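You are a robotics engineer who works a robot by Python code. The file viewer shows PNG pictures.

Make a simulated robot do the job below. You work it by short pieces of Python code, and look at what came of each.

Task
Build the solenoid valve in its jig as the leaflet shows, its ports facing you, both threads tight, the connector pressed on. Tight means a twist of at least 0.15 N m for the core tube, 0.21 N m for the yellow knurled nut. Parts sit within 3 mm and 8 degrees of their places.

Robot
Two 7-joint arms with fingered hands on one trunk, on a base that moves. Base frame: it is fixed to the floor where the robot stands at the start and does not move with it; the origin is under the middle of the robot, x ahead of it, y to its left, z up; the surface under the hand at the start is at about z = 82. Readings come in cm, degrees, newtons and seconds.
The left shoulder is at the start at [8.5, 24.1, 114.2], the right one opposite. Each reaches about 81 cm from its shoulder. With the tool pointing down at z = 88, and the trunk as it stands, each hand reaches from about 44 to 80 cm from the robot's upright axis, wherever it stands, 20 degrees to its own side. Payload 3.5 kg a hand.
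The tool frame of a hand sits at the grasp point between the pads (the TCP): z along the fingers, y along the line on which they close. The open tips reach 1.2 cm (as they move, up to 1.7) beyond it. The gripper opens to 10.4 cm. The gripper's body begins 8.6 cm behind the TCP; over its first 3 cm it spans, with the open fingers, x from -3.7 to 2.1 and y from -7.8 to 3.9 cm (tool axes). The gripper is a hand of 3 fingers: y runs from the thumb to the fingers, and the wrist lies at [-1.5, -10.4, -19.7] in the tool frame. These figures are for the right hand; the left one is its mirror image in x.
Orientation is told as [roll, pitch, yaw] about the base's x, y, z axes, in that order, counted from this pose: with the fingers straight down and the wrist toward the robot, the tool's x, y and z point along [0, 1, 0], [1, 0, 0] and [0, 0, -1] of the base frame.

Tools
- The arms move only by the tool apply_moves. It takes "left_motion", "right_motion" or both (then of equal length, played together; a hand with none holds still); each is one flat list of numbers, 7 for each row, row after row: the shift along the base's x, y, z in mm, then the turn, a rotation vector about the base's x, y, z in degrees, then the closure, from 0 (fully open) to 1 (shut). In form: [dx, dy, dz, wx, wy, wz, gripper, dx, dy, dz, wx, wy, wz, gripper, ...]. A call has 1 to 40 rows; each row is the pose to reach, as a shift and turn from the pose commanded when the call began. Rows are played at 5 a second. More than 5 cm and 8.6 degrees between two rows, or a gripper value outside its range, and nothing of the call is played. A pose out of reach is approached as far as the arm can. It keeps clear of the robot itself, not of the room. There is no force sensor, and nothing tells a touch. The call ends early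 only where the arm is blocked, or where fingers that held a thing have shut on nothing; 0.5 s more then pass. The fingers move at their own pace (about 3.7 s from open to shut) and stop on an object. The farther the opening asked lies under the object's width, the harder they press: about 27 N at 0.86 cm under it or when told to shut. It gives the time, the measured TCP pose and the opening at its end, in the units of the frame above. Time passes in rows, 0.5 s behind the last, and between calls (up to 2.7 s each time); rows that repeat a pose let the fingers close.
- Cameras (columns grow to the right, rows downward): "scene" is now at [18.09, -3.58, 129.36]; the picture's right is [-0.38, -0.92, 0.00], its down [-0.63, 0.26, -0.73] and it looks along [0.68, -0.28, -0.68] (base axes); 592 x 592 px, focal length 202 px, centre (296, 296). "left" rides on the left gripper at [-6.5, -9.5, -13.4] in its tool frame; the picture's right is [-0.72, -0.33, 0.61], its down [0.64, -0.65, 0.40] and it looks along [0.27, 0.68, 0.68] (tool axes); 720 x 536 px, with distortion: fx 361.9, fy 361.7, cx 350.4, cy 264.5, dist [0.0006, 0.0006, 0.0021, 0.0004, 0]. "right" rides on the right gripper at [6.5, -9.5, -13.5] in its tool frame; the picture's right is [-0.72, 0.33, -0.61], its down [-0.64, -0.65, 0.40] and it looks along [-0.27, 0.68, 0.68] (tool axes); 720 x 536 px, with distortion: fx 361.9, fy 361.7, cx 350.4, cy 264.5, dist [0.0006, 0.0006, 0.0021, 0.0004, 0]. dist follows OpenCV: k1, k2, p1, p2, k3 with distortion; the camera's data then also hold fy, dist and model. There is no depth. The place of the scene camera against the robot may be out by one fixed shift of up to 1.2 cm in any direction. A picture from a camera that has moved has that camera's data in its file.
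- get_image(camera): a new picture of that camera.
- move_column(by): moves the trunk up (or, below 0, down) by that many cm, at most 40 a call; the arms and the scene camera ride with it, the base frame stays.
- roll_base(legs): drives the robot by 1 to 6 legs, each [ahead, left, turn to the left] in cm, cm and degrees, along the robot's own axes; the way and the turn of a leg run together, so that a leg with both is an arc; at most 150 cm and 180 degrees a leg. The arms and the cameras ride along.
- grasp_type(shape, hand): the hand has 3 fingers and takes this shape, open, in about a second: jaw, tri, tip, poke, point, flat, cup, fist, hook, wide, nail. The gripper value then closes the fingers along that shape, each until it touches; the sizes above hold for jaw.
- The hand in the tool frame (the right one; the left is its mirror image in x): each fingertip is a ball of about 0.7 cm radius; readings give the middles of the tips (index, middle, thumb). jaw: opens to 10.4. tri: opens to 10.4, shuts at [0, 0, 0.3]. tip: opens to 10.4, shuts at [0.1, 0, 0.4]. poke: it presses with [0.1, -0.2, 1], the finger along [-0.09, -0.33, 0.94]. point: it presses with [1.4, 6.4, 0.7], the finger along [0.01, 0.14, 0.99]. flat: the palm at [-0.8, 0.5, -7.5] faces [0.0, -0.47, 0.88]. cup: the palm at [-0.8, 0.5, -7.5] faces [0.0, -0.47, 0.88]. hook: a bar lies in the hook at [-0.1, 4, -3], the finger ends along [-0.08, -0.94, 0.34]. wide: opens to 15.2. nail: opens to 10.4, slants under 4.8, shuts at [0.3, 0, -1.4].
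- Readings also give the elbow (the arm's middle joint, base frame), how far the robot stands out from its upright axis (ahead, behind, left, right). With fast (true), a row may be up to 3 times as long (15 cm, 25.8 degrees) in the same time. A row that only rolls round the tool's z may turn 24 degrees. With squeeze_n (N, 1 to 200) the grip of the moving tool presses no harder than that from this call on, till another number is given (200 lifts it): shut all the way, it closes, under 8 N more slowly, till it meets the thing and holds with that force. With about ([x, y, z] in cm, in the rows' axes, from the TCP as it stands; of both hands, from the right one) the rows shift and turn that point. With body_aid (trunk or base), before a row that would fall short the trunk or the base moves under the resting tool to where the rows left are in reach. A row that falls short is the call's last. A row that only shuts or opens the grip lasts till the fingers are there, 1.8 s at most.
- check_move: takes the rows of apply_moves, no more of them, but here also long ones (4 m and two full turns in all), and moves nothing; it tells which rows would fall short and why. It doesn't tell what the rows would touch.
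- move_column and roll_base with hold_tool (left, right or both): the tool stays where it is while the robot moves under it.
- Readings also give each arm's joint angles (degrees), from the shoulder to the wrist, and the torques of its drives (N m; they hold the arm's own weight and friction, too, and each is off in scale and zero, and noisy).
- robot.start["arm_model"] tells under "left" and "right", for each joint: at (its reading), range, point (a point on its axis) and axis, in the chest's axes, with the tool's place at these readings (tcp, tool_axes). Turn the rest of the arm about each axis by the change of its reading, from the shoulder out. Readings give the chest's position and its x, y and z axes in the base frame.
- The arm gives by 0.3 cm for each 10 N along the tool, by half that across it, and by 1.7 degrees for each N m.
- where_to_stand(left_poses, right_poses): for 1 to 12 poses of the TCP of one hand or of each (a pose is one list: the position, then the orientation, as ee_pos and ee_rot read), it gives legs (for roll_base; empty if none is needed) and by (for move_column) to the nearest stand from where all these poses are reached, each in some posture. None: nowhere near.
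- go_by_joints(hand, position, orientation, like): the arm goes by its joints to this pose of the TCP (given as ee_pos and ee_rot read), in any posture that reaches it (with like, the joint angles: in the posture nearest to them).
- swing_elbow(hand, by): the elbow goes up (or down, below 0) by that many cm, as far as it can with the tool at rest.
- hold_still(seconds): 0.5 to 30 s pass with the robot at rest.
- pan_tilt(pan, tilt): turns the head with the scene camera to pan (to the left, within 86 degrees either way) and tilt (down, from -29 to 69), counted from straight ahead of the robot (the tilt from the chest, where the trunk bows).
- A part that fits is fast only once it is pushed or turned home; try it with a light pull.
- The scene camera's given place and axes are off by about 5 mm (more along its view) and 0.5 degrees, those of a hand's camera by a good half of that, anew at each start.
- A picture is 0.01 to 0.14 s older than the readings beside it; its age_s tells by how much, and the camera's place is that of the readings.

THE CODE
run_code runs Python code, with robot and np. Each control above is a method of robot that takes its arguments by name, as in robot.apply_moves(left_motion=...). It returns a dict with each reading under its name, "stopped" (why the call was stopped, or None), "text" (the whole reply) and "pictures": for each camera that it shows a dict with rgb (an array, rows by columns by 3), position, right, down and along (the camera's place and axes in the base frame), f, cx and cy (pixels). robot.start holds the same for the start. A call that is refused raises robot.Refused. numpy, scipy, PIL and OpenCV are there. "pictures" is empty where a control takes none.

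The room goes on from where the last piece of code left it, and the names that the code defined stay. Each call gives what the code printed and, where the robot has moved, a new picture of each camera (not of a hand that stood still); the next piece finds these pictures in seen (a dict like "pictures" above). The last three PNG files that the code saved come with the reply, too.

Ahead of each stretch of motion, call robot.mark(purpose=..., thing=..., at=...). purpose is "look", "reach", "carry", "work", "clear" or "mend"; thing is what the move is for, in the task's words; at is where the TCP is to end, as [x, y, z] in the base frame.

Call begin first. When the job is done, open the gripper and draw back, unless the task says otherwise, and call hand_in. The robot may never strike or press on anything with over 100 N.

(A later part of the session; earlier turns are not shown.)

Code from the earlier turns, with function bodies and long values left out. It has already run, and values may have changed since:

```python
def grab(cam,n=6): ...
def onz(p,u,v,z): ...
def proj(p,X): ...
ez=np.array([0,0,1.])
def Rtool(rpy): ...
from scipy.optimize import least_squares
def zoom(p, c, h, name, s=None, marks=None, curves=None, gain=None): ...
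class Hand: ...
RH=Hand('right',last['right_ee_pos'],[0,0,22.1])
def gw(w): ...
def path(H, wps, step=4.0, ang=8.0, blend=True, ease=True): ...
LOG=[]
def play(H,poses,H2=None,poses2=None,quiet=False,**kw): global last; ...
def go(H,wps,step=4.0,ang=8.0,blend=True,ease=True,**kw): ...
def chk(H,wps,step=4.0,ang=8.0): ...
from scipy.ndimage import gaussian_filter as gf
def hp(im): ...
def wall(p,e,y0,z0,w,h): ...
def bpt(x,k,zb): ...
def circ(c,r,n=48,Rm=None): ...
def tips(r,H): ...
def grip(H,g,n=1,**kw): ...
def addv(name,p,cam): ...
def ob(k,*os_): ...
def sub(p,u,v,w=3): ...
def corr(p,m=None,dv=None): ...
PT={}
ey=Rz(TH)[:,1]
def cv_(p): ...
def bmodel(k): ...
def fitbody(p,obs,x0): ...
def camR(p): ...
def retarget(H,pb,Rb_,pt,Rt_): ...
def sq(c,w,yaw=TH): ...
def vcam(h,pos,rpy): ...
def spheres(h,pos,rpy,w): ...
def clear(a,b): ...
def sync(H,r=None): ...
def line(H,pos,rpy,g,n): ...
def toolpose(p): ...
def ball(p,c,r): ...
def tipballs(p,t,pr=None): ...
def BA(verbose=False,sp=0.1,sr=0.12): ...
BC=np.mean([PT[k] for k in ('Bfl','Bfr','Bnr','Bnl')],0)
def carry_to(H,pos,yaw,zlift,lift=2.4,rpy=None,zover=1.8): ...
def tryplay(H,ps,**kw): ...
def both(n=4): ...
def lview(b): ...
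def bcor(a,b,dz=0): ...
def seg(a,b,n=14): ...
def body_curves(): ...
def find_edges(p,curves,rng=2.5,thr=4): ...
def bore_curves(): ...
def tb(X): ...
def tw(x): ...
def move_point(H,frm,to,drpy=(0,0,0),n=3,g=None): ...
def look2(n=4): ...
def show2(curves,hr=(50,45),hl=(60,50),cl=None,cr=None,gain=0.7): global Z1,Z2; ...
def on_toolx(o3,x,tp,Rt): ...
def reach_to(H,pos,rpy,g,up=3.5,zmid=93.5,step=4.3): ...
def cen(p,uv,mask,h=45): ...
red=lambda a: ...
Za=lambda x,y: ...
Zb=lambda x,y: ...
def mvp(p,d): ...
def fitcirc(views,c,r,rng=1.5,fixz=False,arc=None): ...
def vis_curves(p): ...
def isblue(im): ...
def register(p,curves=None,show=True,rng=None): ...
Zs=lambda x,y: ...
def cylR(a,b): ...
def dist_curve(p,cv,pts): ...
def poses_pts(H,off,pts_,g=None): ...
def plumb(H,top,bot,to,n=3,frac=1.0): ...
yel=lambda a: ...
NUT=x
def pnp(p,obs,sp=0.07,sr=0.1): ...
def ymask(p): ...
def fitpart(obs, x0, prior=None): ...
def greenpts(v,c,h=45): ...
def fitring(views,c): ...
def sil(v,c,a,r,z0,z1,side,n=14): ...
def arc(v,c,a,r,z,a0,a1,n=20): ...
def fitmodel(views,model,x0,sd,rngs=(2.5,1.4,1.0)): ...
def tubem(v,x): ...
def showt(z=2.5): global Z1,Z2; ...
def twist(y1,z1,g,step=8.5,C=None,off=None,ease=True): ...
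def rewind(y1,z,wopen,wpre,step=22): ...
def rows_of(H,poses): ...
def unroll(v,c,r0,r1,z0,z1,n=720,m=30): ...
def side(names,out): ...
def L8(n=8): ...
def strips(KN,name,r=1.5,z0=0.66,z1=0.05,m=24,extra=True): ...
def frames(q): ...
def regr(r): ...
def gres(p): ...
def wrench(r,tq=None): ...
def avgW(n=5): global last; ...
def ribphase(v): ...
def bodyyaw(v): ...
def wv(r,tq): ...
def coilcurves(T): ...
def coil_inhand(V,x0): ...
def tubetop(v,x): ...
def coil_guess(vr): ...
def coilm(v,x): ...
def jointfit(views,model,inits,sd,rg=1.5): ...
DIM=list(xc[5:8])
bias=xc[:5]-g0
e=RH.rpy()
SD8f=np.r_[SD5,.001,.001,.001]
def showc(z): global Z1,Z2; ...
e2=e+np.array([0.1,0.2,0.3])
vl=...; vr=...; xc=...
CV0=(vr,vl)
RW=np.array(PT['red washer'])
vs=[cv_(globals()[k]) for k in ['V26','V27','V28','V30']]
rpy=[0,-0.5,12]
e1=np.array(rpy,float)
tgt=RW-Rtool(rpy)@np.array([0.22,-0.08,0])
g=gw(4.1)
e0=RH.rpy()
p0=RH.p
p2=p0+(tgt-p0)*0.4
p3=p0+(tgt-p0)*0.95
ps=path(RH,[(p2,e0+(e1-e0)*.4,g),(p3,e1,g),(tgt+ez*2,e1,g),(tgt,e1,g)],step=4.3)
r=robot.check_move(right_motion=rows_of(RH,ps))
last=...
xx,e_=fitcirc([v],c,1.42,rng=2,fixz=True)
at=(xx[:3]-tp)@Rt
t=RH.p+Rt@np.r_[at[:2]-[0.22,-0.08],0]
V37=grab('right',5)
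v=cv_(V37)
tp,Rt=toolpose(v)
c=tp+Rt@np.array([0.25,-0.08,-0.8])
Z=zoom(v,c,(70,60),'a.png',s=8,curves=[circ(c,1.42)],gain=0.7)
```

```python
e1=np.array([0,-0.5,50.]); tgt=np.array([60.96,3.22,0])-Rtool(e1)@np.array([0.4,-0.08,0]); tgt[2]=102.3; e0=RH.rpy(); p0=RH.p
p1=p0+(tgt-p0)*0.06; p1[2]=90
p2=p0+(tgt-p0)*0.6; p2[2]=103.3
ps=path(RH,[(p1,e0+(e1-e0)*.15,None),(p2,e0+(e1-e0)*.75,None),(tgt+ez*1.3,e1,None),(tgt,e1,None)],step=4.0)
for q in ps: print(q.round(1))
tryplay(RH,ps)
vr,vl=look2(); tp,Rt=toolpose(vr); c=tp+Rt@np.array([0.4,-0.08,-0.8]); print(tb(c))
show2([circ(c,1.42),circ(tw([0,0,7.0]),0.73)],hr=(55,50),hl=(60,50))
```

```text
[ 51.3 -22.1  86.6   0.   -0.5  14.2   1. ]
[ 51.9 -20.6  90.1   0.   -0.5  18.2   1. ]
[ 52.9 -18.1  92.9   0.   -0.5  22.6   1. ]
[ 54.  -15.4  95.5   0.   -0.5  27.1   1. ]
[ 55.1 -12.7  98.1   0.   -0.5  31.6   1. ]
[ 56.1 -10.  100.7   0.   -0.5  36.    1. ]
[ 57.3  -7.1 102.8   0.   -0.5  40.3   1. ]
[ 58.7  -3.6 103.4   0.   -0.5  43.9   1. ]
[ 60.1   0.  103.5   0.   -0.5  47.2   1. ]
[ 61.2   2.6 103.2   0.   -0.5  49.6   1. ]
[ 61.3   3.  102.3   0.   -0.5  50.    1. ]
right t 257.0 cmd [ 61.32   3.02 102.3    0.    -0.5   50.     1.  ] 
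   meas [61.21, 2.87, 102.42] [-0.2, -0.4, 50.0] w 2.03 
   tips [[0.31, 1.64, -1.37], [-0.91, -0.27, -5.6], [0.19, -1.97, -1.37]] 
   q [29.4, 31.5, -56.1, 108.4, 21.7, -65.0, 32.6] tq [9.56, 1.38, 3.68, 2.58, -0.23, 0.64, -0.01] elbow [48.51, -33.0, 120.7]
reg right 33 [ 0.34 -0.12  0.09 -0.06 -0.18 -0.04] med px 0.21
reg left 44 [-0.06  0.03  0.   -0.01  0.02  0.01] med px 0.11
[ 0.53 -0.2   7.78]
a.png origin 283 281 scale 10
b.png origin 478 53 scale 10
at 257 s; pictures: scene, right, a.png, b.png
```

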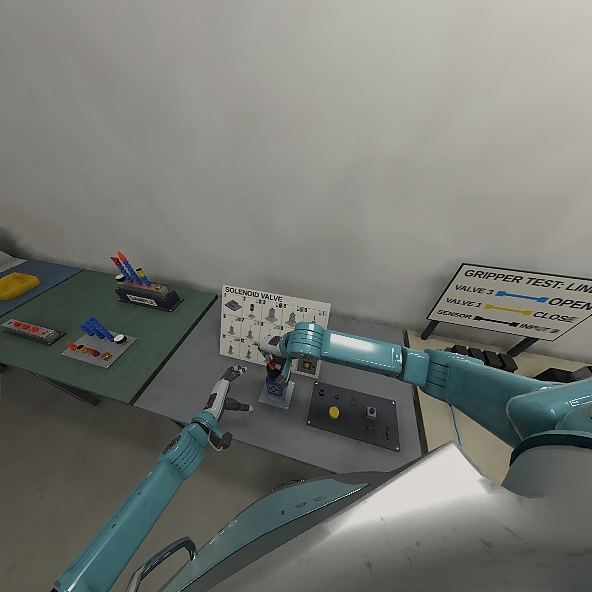

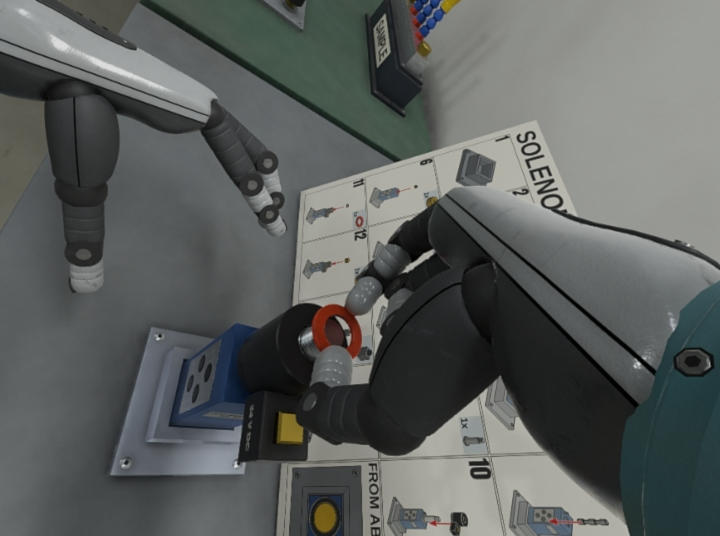

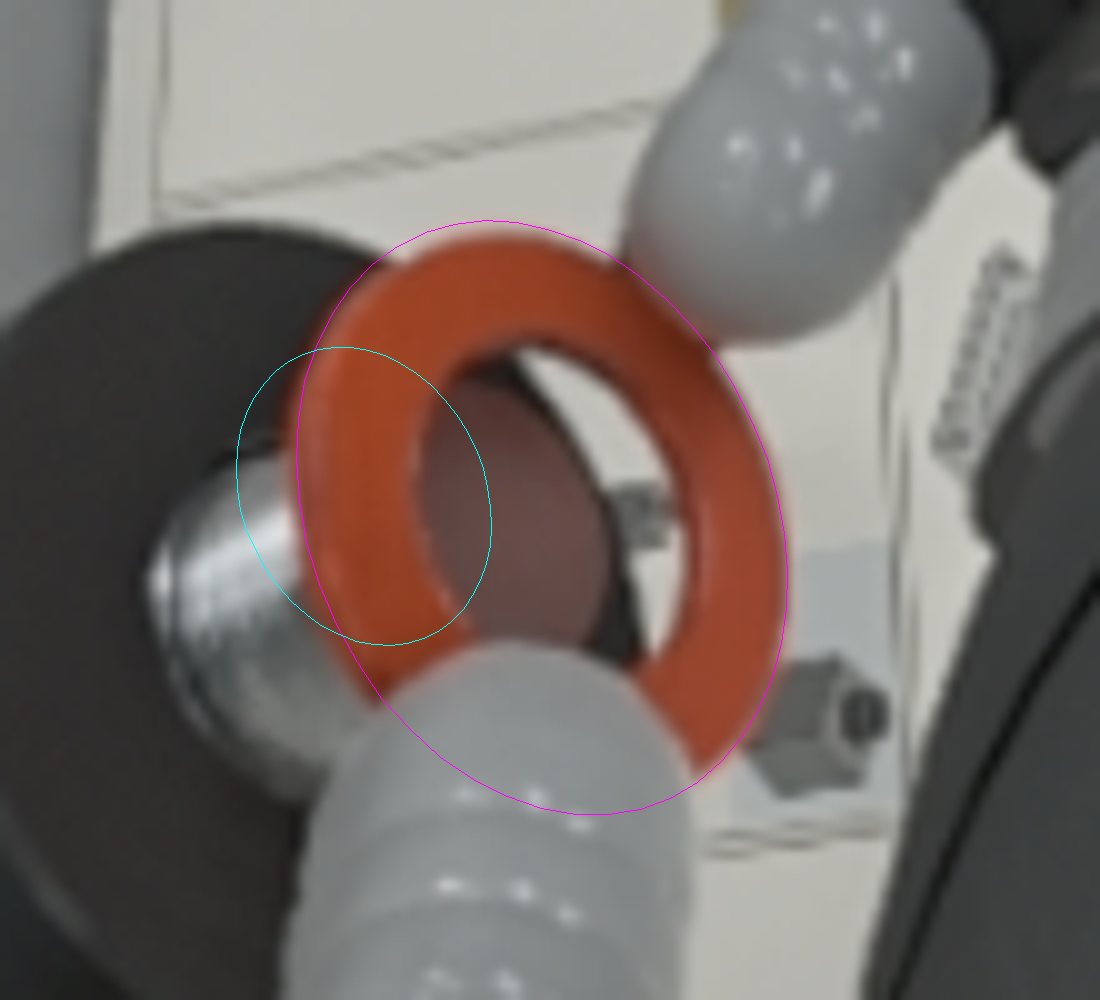

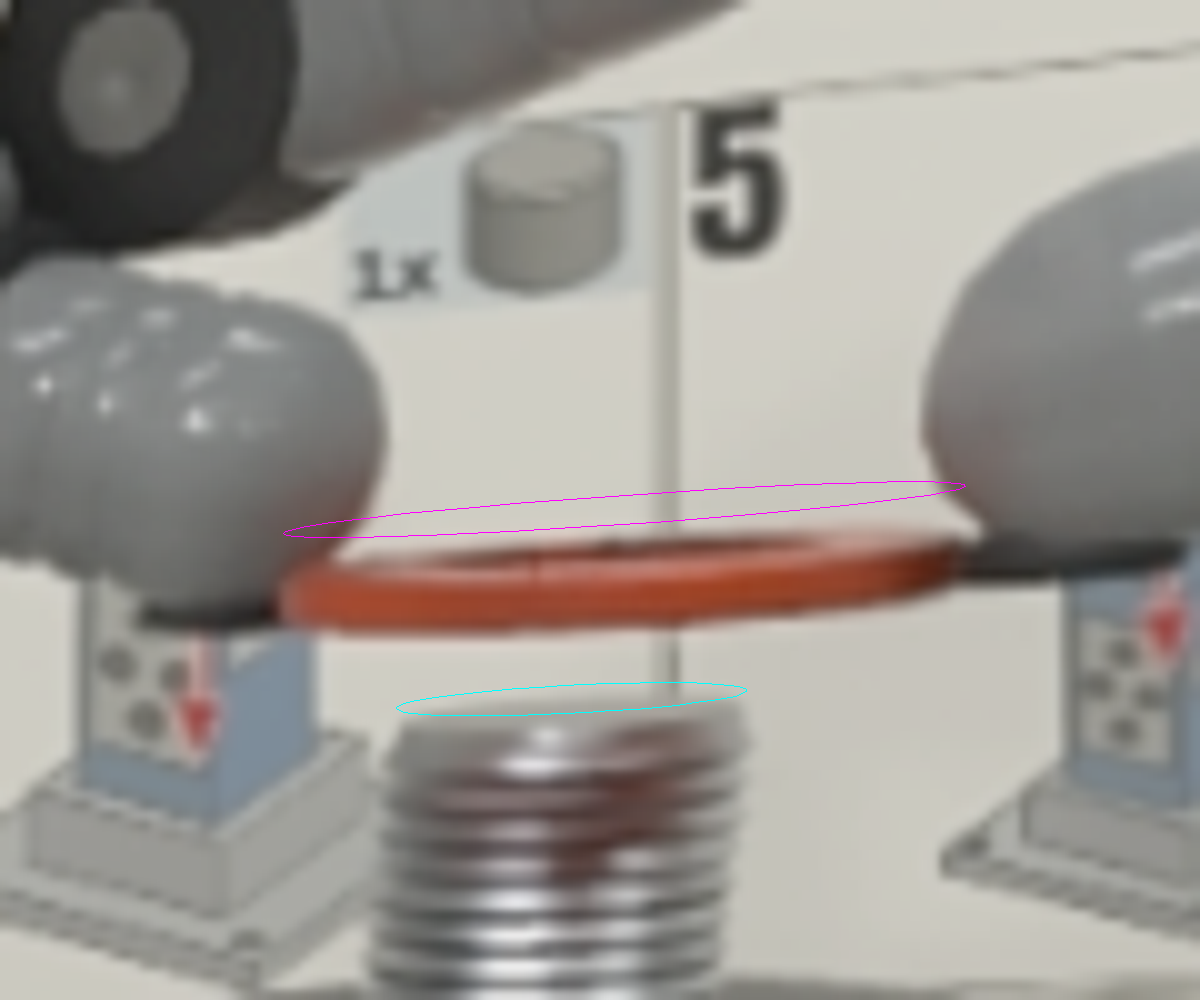

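```python
r0,l0=CV0
def topm(v,x):
    c=tw(x[:3]); t=tw([x[4],x[5],x[6]])
    if v['cam']=='left': return [arc(v,c,ez,x[3],0,100,140,8),arc(v,c,ez,x[3],0,-140,-100,8),sil(v,c,ez,x[3]+.03,-1.8,-.3,1,8),sil(v,c,ez,x[3]+.03,-3.5,-.3,-1,8),arc(v,t,ez,x[7],0,110,250,12)]
    return [arc(v,c,ez,x[3],0,95,265,40),arc(v,t,ez,x[7],0,-180,170,30),sil(v,c,ez,x[3]+.03,-3.5,-.5,-1,8)]
XT=fitmodel([r0,l0],topm,np.array([0,0,5.47,2.13,0,0,6.95,0.72]),np.array([.2,.2,.2,.1,.2,.2,.2,.05]),rngs=(2.5,1.5,1.0))
def shiftreg(v,curvesf,rng=4.0):
    cs=curvesf(v); im=v['rgb'].astype(float); sm=np.sqrt(gf(im,(0.7,0.7,0))); gx=np.gradient(sm,axis=1); gy=np.gradient(sm,axis=0)
    U=[proj(v,c) for c in cs]; T=np.vstack([np.gradient(u,axis=0) for u in U]); U=np.vstack(U); T/=np.linalg.norm(T,axis=1)[:,None]; best=None
    for du in np.arange(-rng,rng+.1,.5):
        for dv_ in np.arange(-rng,rng+.1,.5):
            ij=np.round(U+[du,dv_]).astype(int); ij[:,0]=ij[:,0].clip(0,719); ij[:,1]=ij[:,1].clip(0,535)
            sc=np.sqrt(np.minimum(np.linalg.norm(-T[:,1:2]*gx[ij[:,1],ij[:,0]]+T[:,0:1]*gy[ij[:,1],ij[:,0]],axis=1),2.5)).sum()
            if best is None or sc>best[0]: best=(sc,du,dv_)
    dep=(np.vstack(cs).mean(0)-v['position'])@v['along']; dv=np.r_[-(best[1]*v['right']+best[2]*v['down'])*dep/v['f'],0,0,0]; q=mvp(v,dv)
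    for rg_ in (1.6,1.0):
        E_=find_edges(q,cs,rg_,thr=3); X=np.array([e[0] for e in E_]); U=np.array([e[1] for e in E_]); N=np.array([e[2] for e in E_])
        def f(d):
            r=((proj(mvp(v,d),X)-U)*N).sum(1)/0.3; return np.r_[0.6*np.sign(r)*np.sqrt(np.log1p(r*r)),d/np.array([.07]*3+[.08]*3)]
        dv=least_squares(f,dv).x; q=mvp(v,dv)
    print('reg2',v['cam'],len(E_),dv.round(2),'med px',round(float(np.median(np.abs(((proj(q,X)-U)*N).sum(1)))),2)); return q
def regc(v):
    c=tw(XT[:3]); r=XT[3]; bc=vis_curves(v)
    if v['cam']=='left': return topm(v,XT)[:4]+bc[2:]
    d=v['position']-BC; near=[k for k in bc if (k.mean(0)-BC)[:2]@d[:2]>0]
    return [arc(v,c,ez,r,0,-150,-95,14),arc(v,c,ez,r+.03,-.04,-80,40,20),sil(v,c,ez,r+.03,-4.2,-.5,-1,14),arc(v,c,ez,r+.03,0.68-XT[2],-70,30,16)]+near
def look3(n=4):
    a,b=both(n); return shiftreg(cv_(a),regc),shiftreg(lview(b),regc)
vr,vl=look3()
def washm(v,x):
    c=tw(x[:3]); a=cylR(*x[3:5])[:,2]
    if v['cam']=='left': return [arc(v,c,a,x[5],-0.17,-85,85,20),sil(v,c,a,x[5],-.15,-.02,-1,3)]
    return [arc(v,c,a,x[5],0,-135,-90,10),arc(v,c,a,x[5],0,110,170,12),arc(v,c,a,x[5],-.17,-75,0,16),arc(v,c,a,x[6],0,-70,10,12),arc(v,c,a,x[6],-.17,140,240,14)]
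xw=fitmodel([vr,vl],washm,np.array([0,-0.15,7.55,0,0,1.41,0.85]),np.array([.3,.3,.3,4,4,.05,.05]),rngs=(3,2,1.2))
Z1=zoom(vr,tw([0,0,5]),(90,70),'a.png',s=6,gain=0.7,curves=washm(vr,xw)+regc(vr)+topm(vr,XT)[1:2])
Z2=zoom(vl,tw([0,0,7]),(60,50),'b.png',s=10,gain=0.7,curves=washm(vl,xw)+topm(vl,XT))
```

```text
fit [ 0.06 -0.04  5.41  2.15  0.03 -0.04  6.92  0.73] n [72, 42] sd [0.01 0.   0.01 0.   0.01 0.01 0.01 0.  ] med 0.35
reg2 right 94 [-0.15  0.05 -0.03  0.03  0.12  0.05] med px 0.18
reg2 left 89 [-0.06  0.01 -0.    0.02  0.02  0.03] med px 0.2
fit [ 0.03 -0.12  7.55 -0.45 -0.06  1.39  0.84] n [64, 23] sd [0.01 0.01 0.01 0.34 0.2  0.01 0.01] med 0.53
a.png origin 219 274 scale 6
b.png origin 474 72 scale 10
at 257 s; pictures: a.png, b.png
```

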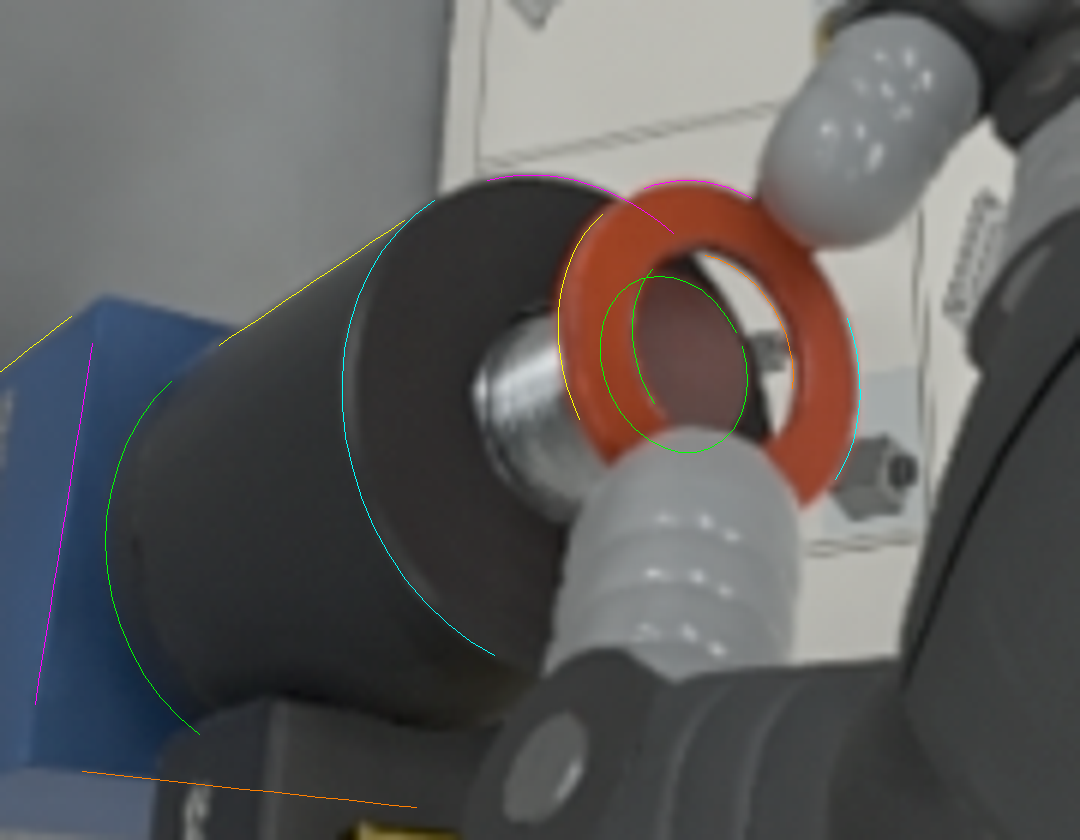

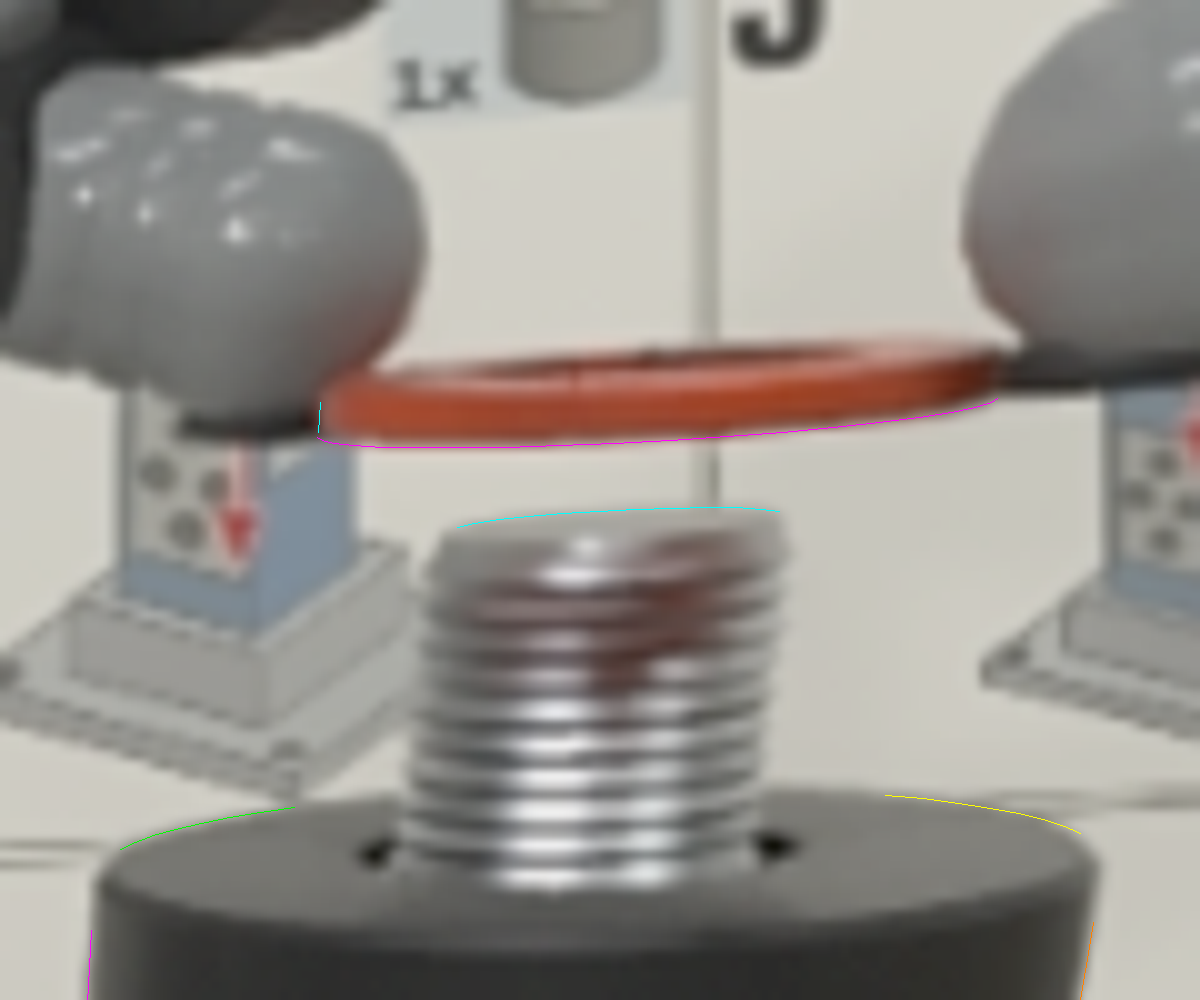

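```python
play(RH,line(RH,RH.p+ey*0.10-ez*0.33,None,None,2),quiet=True)
vr,vl=look3()
SDW=np.array([.3,.3,.3,4,4,.005,.005])
xw=fitmodel([vr,vl],washm,xw+[0,0.1,-0.33,0,0,0,0],SDW,rngs=(3,2,1.2))
def threadm(v,x):
    c=tw(x[:3]); return [sil(v,c,ez,x[3],-1.2,-0.2,1,10),sil(v,c,ez,x[3],-1.2,-0.2,-1,10)]
xth=fitmodel([vl],threadm,np.array([0.03,-0.02,6.92,0.78]),np.array([.001,.2,.001,.1]))
Z1=zoom(vr,tw([0,0,6]),(60,50),'a.png',s=9,gain=0.7,curves=washm(vr,xw)+topm(vr,XT)[1:2])
Z2=zoom(vl,tw([0,0,7]),(60,50),'b.png',s=10,gain=0.7,curves=washm(vl,xw)+threadm(vl,xth))
```

```text
reg2 right 92 [ 0.02 -0.02 -0.02  0.04  0.06 -0.01] med px 0.2
reg2 left 87 [-0.07  0.02 -0.    0.03  0.02  0.03] med px 0.18
fit [ 0.05  0.03  7.13 -0.1  -0.95  1.39  0.83] n [58, 23] sd [0.01 0.01 0.01 0.28 0.23 0.   0.  ] med 0.54
fit [ 0.03 -0.02  6.92  0.75] n [20] sd [0. 0. 0. 0.] med 0.3
a.png origin 264 289 scale 9
b.png origin 474 72 scale 10
at 258 s; pictures: scene, right, a.png, b.png
```

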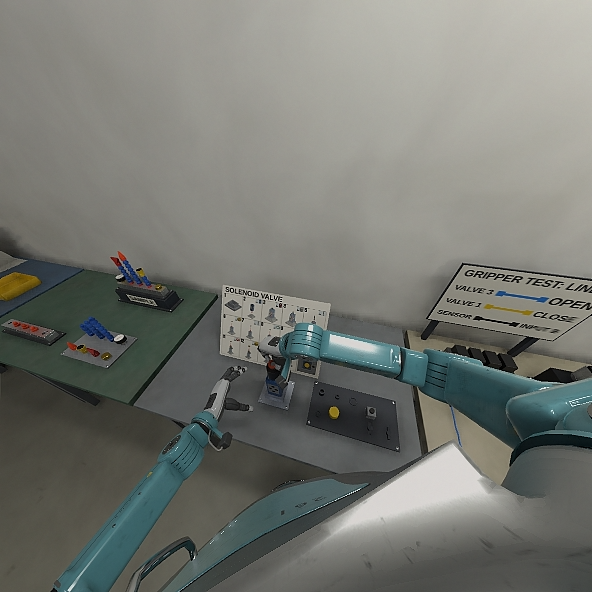

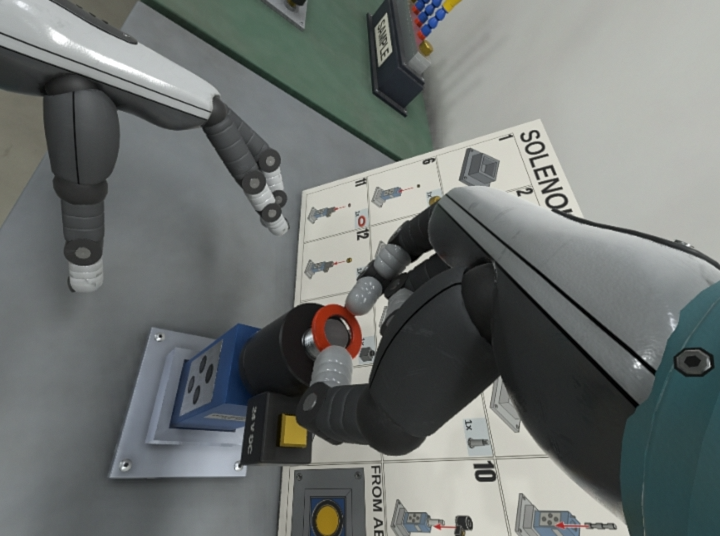

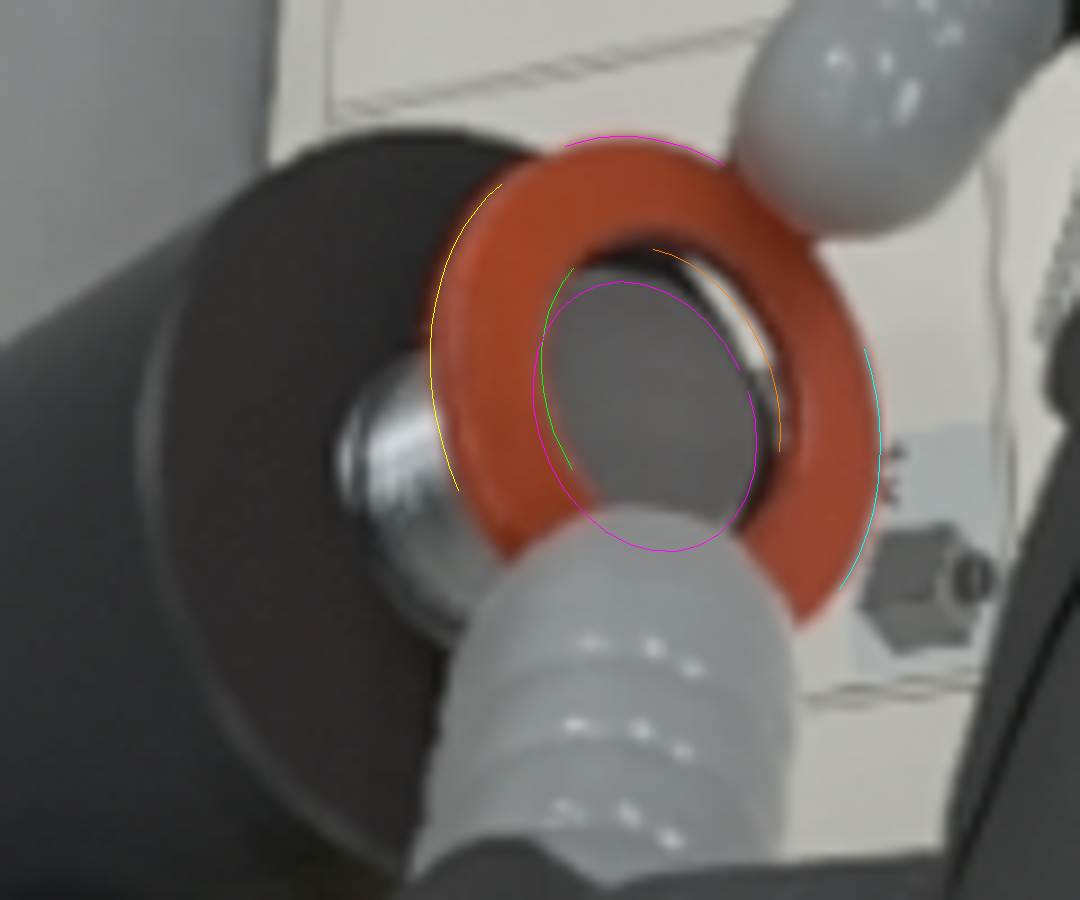

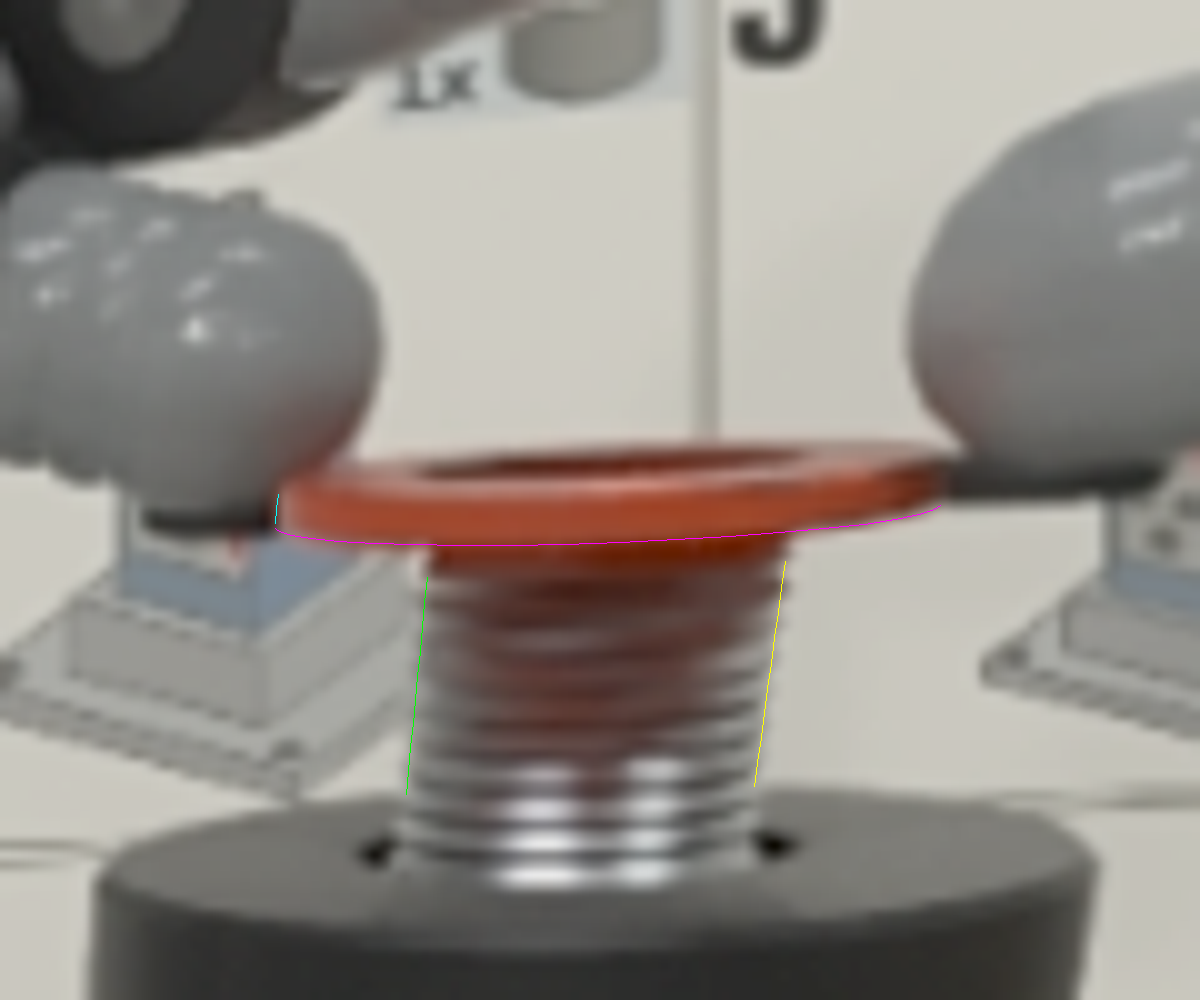

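```python
p0=RH.p.copy(); e=RH.rpy()
play(RH,[np.r_[p0-ey*0.02-ez*dz,e,1] for dz in (0.2,0.5,0.9,1.25,1.5)],quiet=True); print(wrench(last)[0])
vr,vl=look3(3); xw=fitmodel([vr,vl],washm,xw+[0,0,-1.5,0,0,0,0],SDW,rngs=(3,2,1.2))
zoom(vl,tw([0,0,6.3]),(70,45),'c.png',s=8,gain=0.7)
robot.mark(purpose='clear',thing='red washer',at=list(RH.p+ez*4))
grip(RH,gw(3.3),1,quiet=True)
play(RH,line(RH,RH.p+ez*4.2,[0,0,62],None,3))
vr,vl=look3(); CV1=(vr,vl)
Z1=zoom(vr,tw([0,-1,4]),(100,90),'a.png',s=5,gain=0.7)
Z2=zoom(vl,tw([0,0,6.3]),(70,45),'b.png',s=8,gain=0.7)
```

```text
[-0.03  2.33  1.91  0.02 -0.   -0.03]
reg2 right 94 [-0.04 -0.03 -0.05  0.06  0.07 -0.01] med px 0.19
reg2 left 82 [-0.12 -0.    0.03  0.03 -0.    0.01] med px 0.13
fit [ 0.09  0.07  5.65  0.   -0.37  1.4   0.83] n [45, 20] sd [0.01 0.01 0.01 0.44 0.38 0.   0.01] med 0.69
c.png origin 461 94 scale 8
right t 261.5 cmd [ 61.34   3.1  104.67   0.     0.    62.     0.68] 
   meas [61.41, 3.24, 104.7] [-0.3, -0.2, 61.9] w 3.41 
   tips [[0.08, 2.37, -1.43], [-0.94, -0.34, -4.69], [0.15, -2.31, -1.54]] 
   q [36.0, 34.8, -58.6, 108.7, 34.8, -62.1, 21.0] tq [9.61, 1.77, 4.07, 2.82, -0.29, 0.68, -0.04] elbow [50.91, -33.86, 122.91]
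reg2 right 94 [-0.09 -0.06 -0.08 -0.02  0.11  0.01] med px 0.25
reg2 left 87 [-0.06  0.02 -0.01  0.03  0.02  0.03] med px 0.18
a.png origin 171 290 scale 5
b.png origin 463 93 scale 8
at 261 s; pictures: scene, right, c.png, a.png, b.png
```

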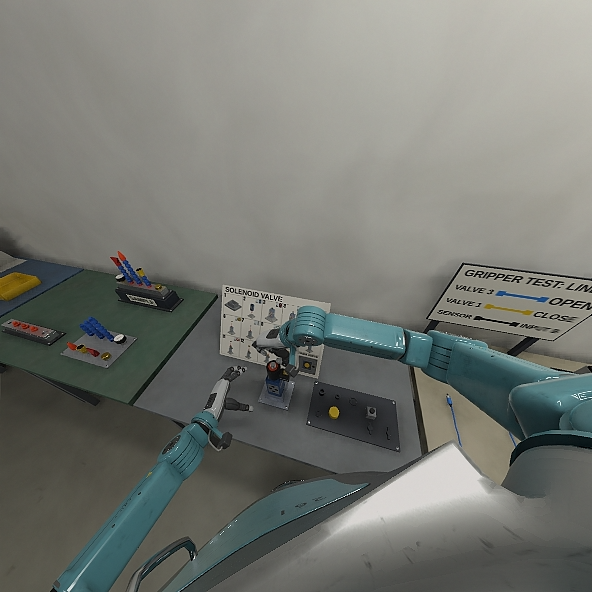

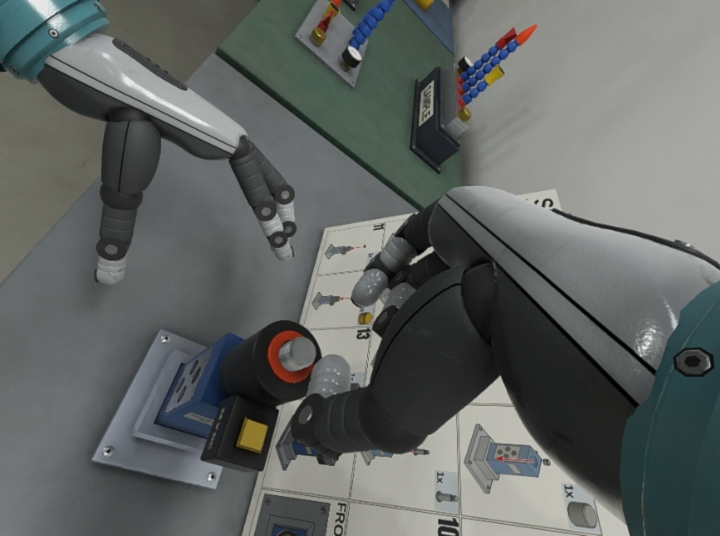

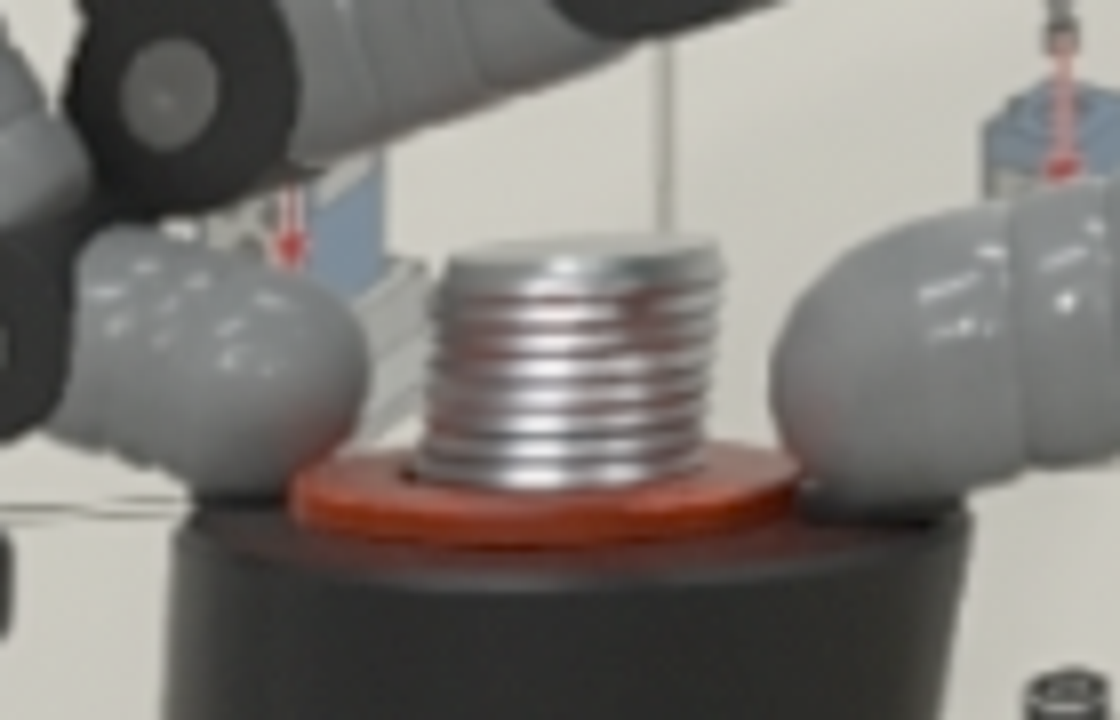

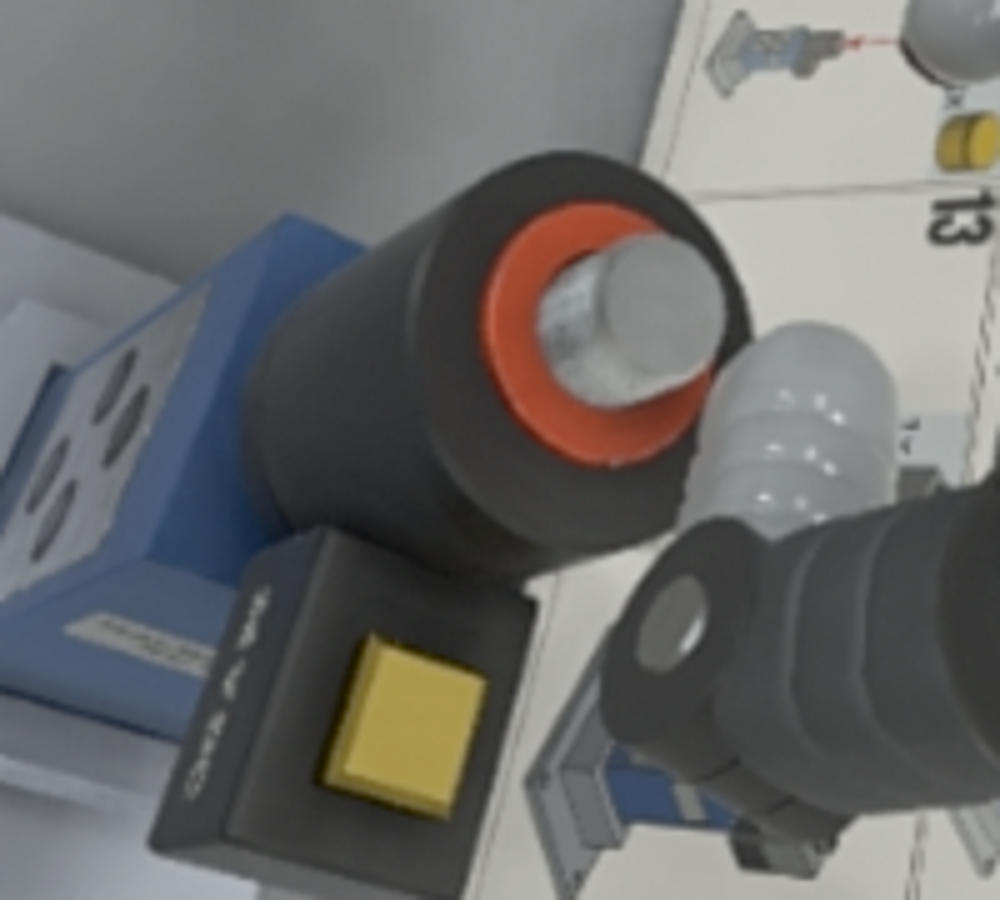

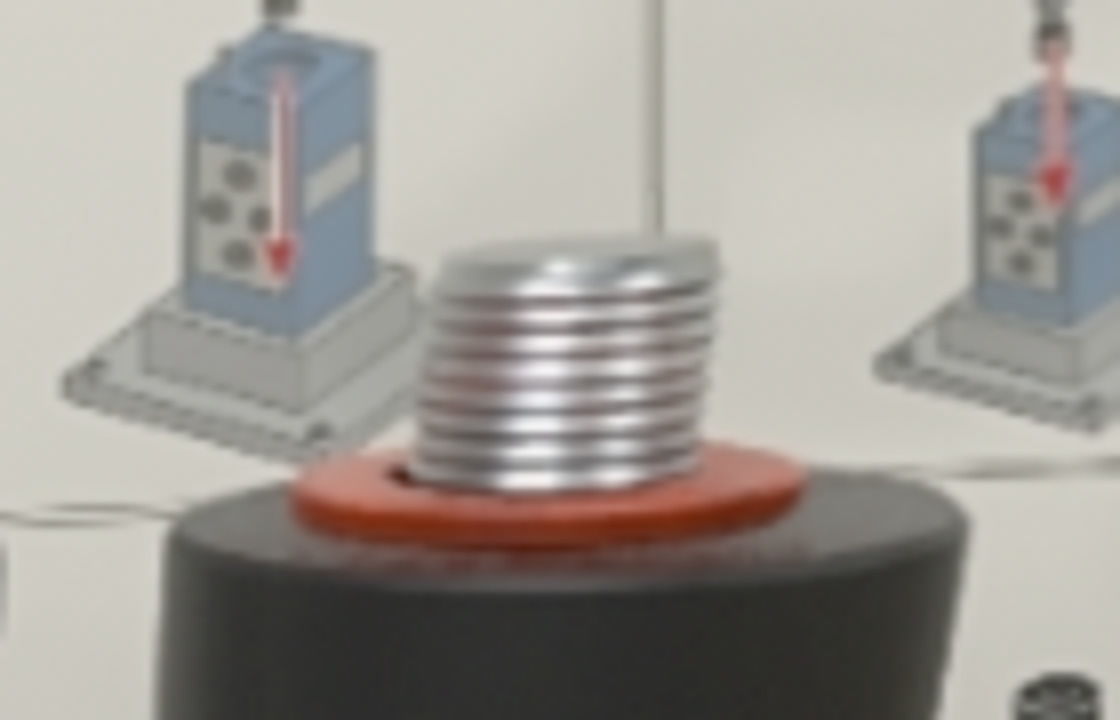

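```python
vs=[cv_(globals()[k]) for k in ['V26','V27','V36','V37']]
xx,e_=fitcirc(vs,np.array(NUT),1.55,rng=2.5); print(xx,e_); NT=xx[:3]
GO=np.array([-0.12,0.03,0]); e1=np.array([0,0,120.]); tgt=NT-Rtool(e1)@GO; tgt[2]=84.3
robot.mark(purpose='reach',thing='yellow knurled nut',at=list(tgt))
g=gw(5.0); e0=RH.rpy(); p0=RH.p
p2=p0+(tgt-p0)*0.45; p2[2]=103.5
p3=p0+(tgt-p0)*0.95; p3[2]=91
ps=path(RH,[(p0+(tgt-p0)*0.15+ez*0.3,e0+(e1-e0)*.12,g),(p2,e0+(e1-e0)*.35,g),(p3,e0+(e1-e0)*.92,g),(tgt+ez*2.5,e1,g),(tgt,e1,g)],step=4.2)
for q in ps: q[6]=g; print(q.round(1))
r=robot.check_move(right_motion=rows_of(RH,ps)); print(r['text'])
if 'every row' in r['text']:
    last=robot.grasp_type(shape='jaw',hand='right'); RH.g=0
    play(RH,ps)
    V38=grab('right',5); addv('V38',V38,'right'); v=cv_(V38); tp,Rt=toolpose(v)
    xx,e_=fitcirc([v],NT,xx[3],rng=3,fixz=True); print(xx,e_,(xx[:3]-tp)@Rt)
    Z=zoom(v,NT,(70,60),'a.png',s=8,curves=[circ(xx[:3],xx[3]),circ(xx[:3]-ez*1.95,1.63)],gain=0.7)
```

```text
[ 53.53 -16.47  84.79   1.6    1.55] 0.18
[ 60.7   1.5 103.2   0.    0.   65.7   0.5]
[ 59.4  -1.6 102.5   0.    0.   73.    0.5]
[ 58.1  -4.9 102.9   0.    0.   80.7   0.5]
[ 57.   -7.6 101.2   0.    0.   88.5   0.5]
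[56.1 -9.9 98.2  0.   0.  96.2  0.5]
[ 55.2 -12.2  95.3   0.    0.  104.    0.5]
[ 54.3 -14.4  92.3   0.    0.  111.6   0.5]
[ 53.7 -16.   88.9   0.    0.  117.5   0.5]
[ 53.4 -16.5  85.7   0.    0.  119.9   0.5]
[ 53.4 -16.6  84.3   0.    0.  120.    0.5]
every row is in reach
right fingertips at the last pose, as now bent (base frame): [[52.0, -14.6, 85.7], [54.4, -16.5, 89.0], [54.4, -18.8, 85.8]]
right t 265.0 cmd [ 53.44 -16.56  84.3    0.     0.   120.     0.52] 
   meas [53.21, -16.72, 84.01] [0.0, 0.0, 119.8] w 5.01 
   tips [[0.56, 3.22, 0.39], [-1.12, 3.22, 0.33], [0.02, -3.36, 0.26]] 
   q [23.7, 46.5, -69.6, 75.4, 101.1, -44.0, -98.5] tq [6.74, 4.81, 3.08, 1.59, 0.28, -0.03, 0.1] elbow [46.72, -40.83, 123.05]
[ 53.64 -16.28  84.79   1.6 ] 0.1 [-0.44  0.1  -0.57]
a.png origin 275 280 scale 8
at 265 s; pictures: scene, right, a.png
```

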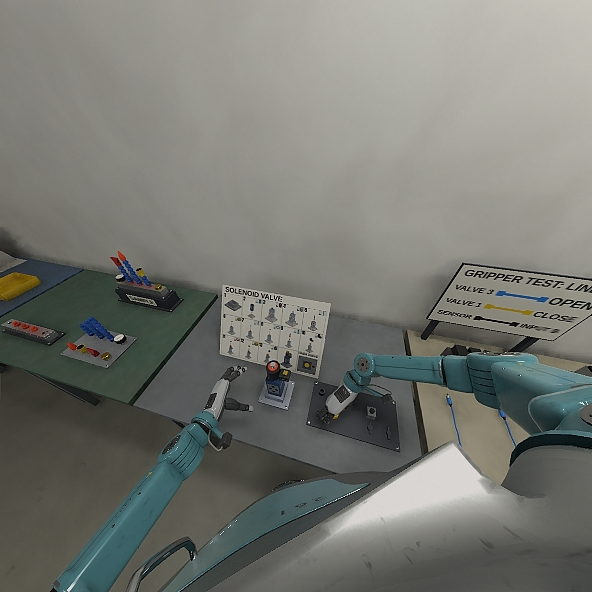

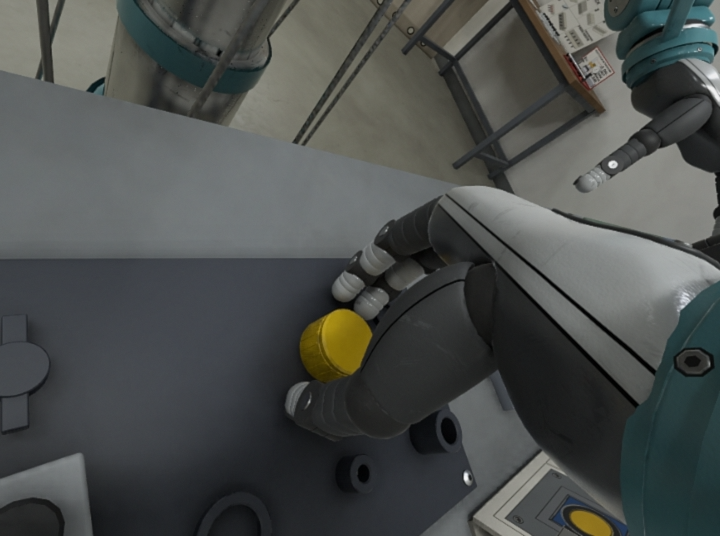

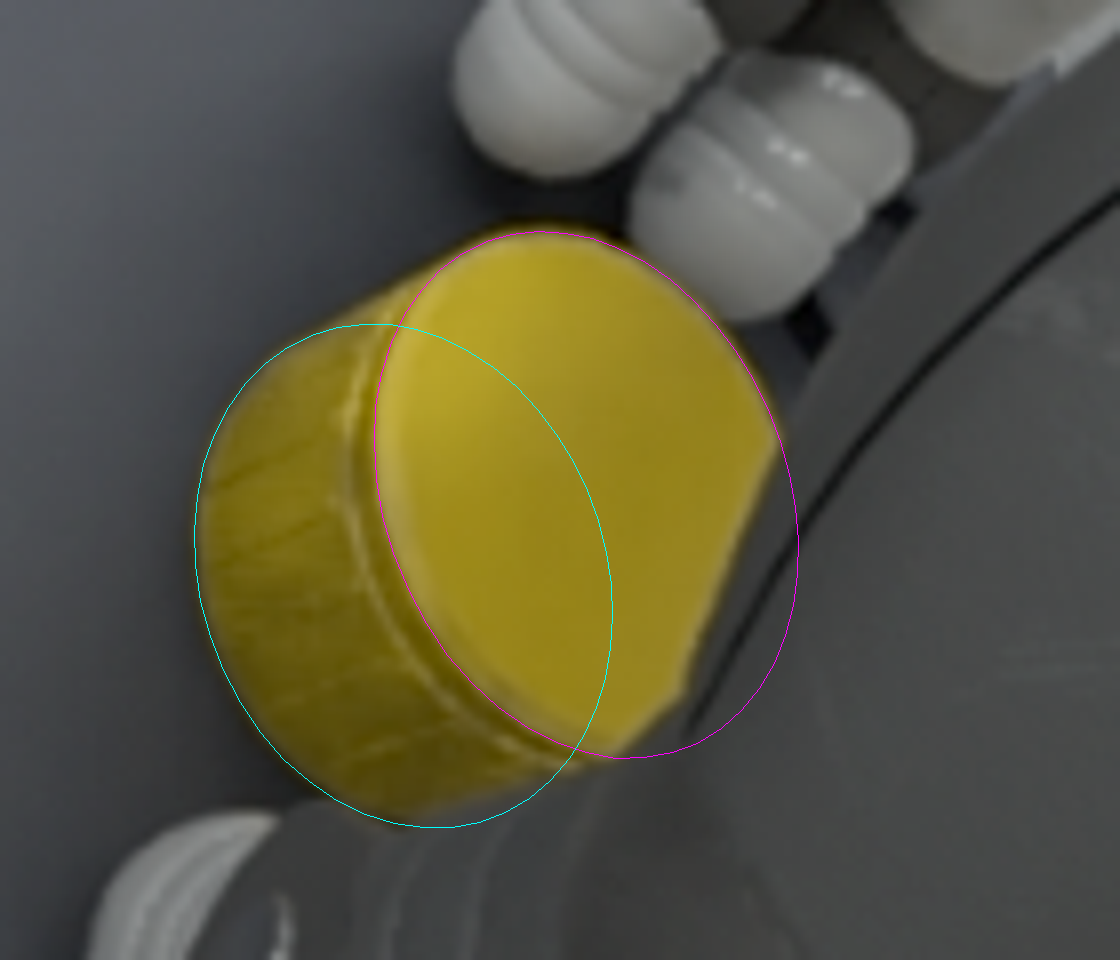

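```python
t=RH.p+Rt@np.array([-0.26,0.05,0])
play(RH,line(RH,t,None,gw(3.9),2)+[np.r_[t,0,0,120,1.0]],squeeze_n=12)
V39=grab('right',4); addv('V39',V39,'right')
robot.mark(purpose='carry',thing='yellow knurled nut',at=[61.0,3.1,103.0])
play(RH,line(RH,RH.p+ez*3,None,None,2))
V40=grab('right',4); addv('V40',V40,'right')
def nut_inhand(V,x0,name='a.png'):
    v=cv_(V); tp,Rt=toolpose(v)
    def model(v,x):
        c=tp+Rt@x[:3]; a=Rt@np.array([np.sin(np.radians(x[3])),np.sin(np.radians(x[4])),-1]); a/=np.linalg.norm(a)
        return [arc(v,c,a,1.6,0,-175,-90,20),arc(v,c,a,1.6,0,-70,30,20),arc(v,c,a,1.63,-1.95,-75,15,20)]
    x=fitmodel([v],model,np.array(x0,float),np.array([.3,.3,.05,10,10]),rngs=(3,2,1.2))
    zoom(v,(338,340),(70,60),name,s=6,gain=0.6,curves=model(v,x)); return x
n0=nut_inhand(V39,[-0.15,0.05,-0.57,0,0]); n1=nut_inhand(V40,n0,'b.png')
```

```text
right t 267.3 cmd [ 53.64 -16.39  84.3    0.     0.   120.     1.  ] 
   meas [53.41, -16.43, 84.29] [-0.1, 0.1, 119.8] w 2.43 
   tips [[0.56, 1.93, 0.45], [-1.14, 1.74, 0.31], [0.02, -2.09, 0.26]] 
   q [24.2, 46.2, -69.5, 75.0, 100.9, -44.4, -98.2] tq [7.0, 5.05, 3.35, 1.21, 0.38, -0.09, -0.01] elbow [46.81, -40.64, 123.12]
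right t 268.2 cmd [ 53.64 -16.39  87.3    0.     0.   120.     1.  ] 
   meas [53.54, -16.5, 87.2] [-0.1, 0.1, 119.8] w 2.43 
   tips [[0.56, 1.93, 0.45], [-1.14, 1.74, 0.31], [0.02, -2.09, 0.26]] 
   q [25.3, 50.7, -69.7, 83.2, 98.5, -44.6, -92.0] tq [6.93, 4.85, 3.83, 1.15, 0.52, -0.16, -0.04] elbow [47.22, -42.24, 124.87]
fit [-0.1   0.05 -0.49  0.51  0.13] n [54] sd [0.01 0.03 0.04 0.26 0.31] med 0.35
a.png origin 268 280 scale 6
fit [-0.07  0.07 -0.47  0.95  0.2 ] n [57] sd [0.01 0.02 0.03 0.24 0.29] med 0.34
b.png origin 268 280 scale 6
at 268 s; pictures: scene, right, a.png, b.png
```

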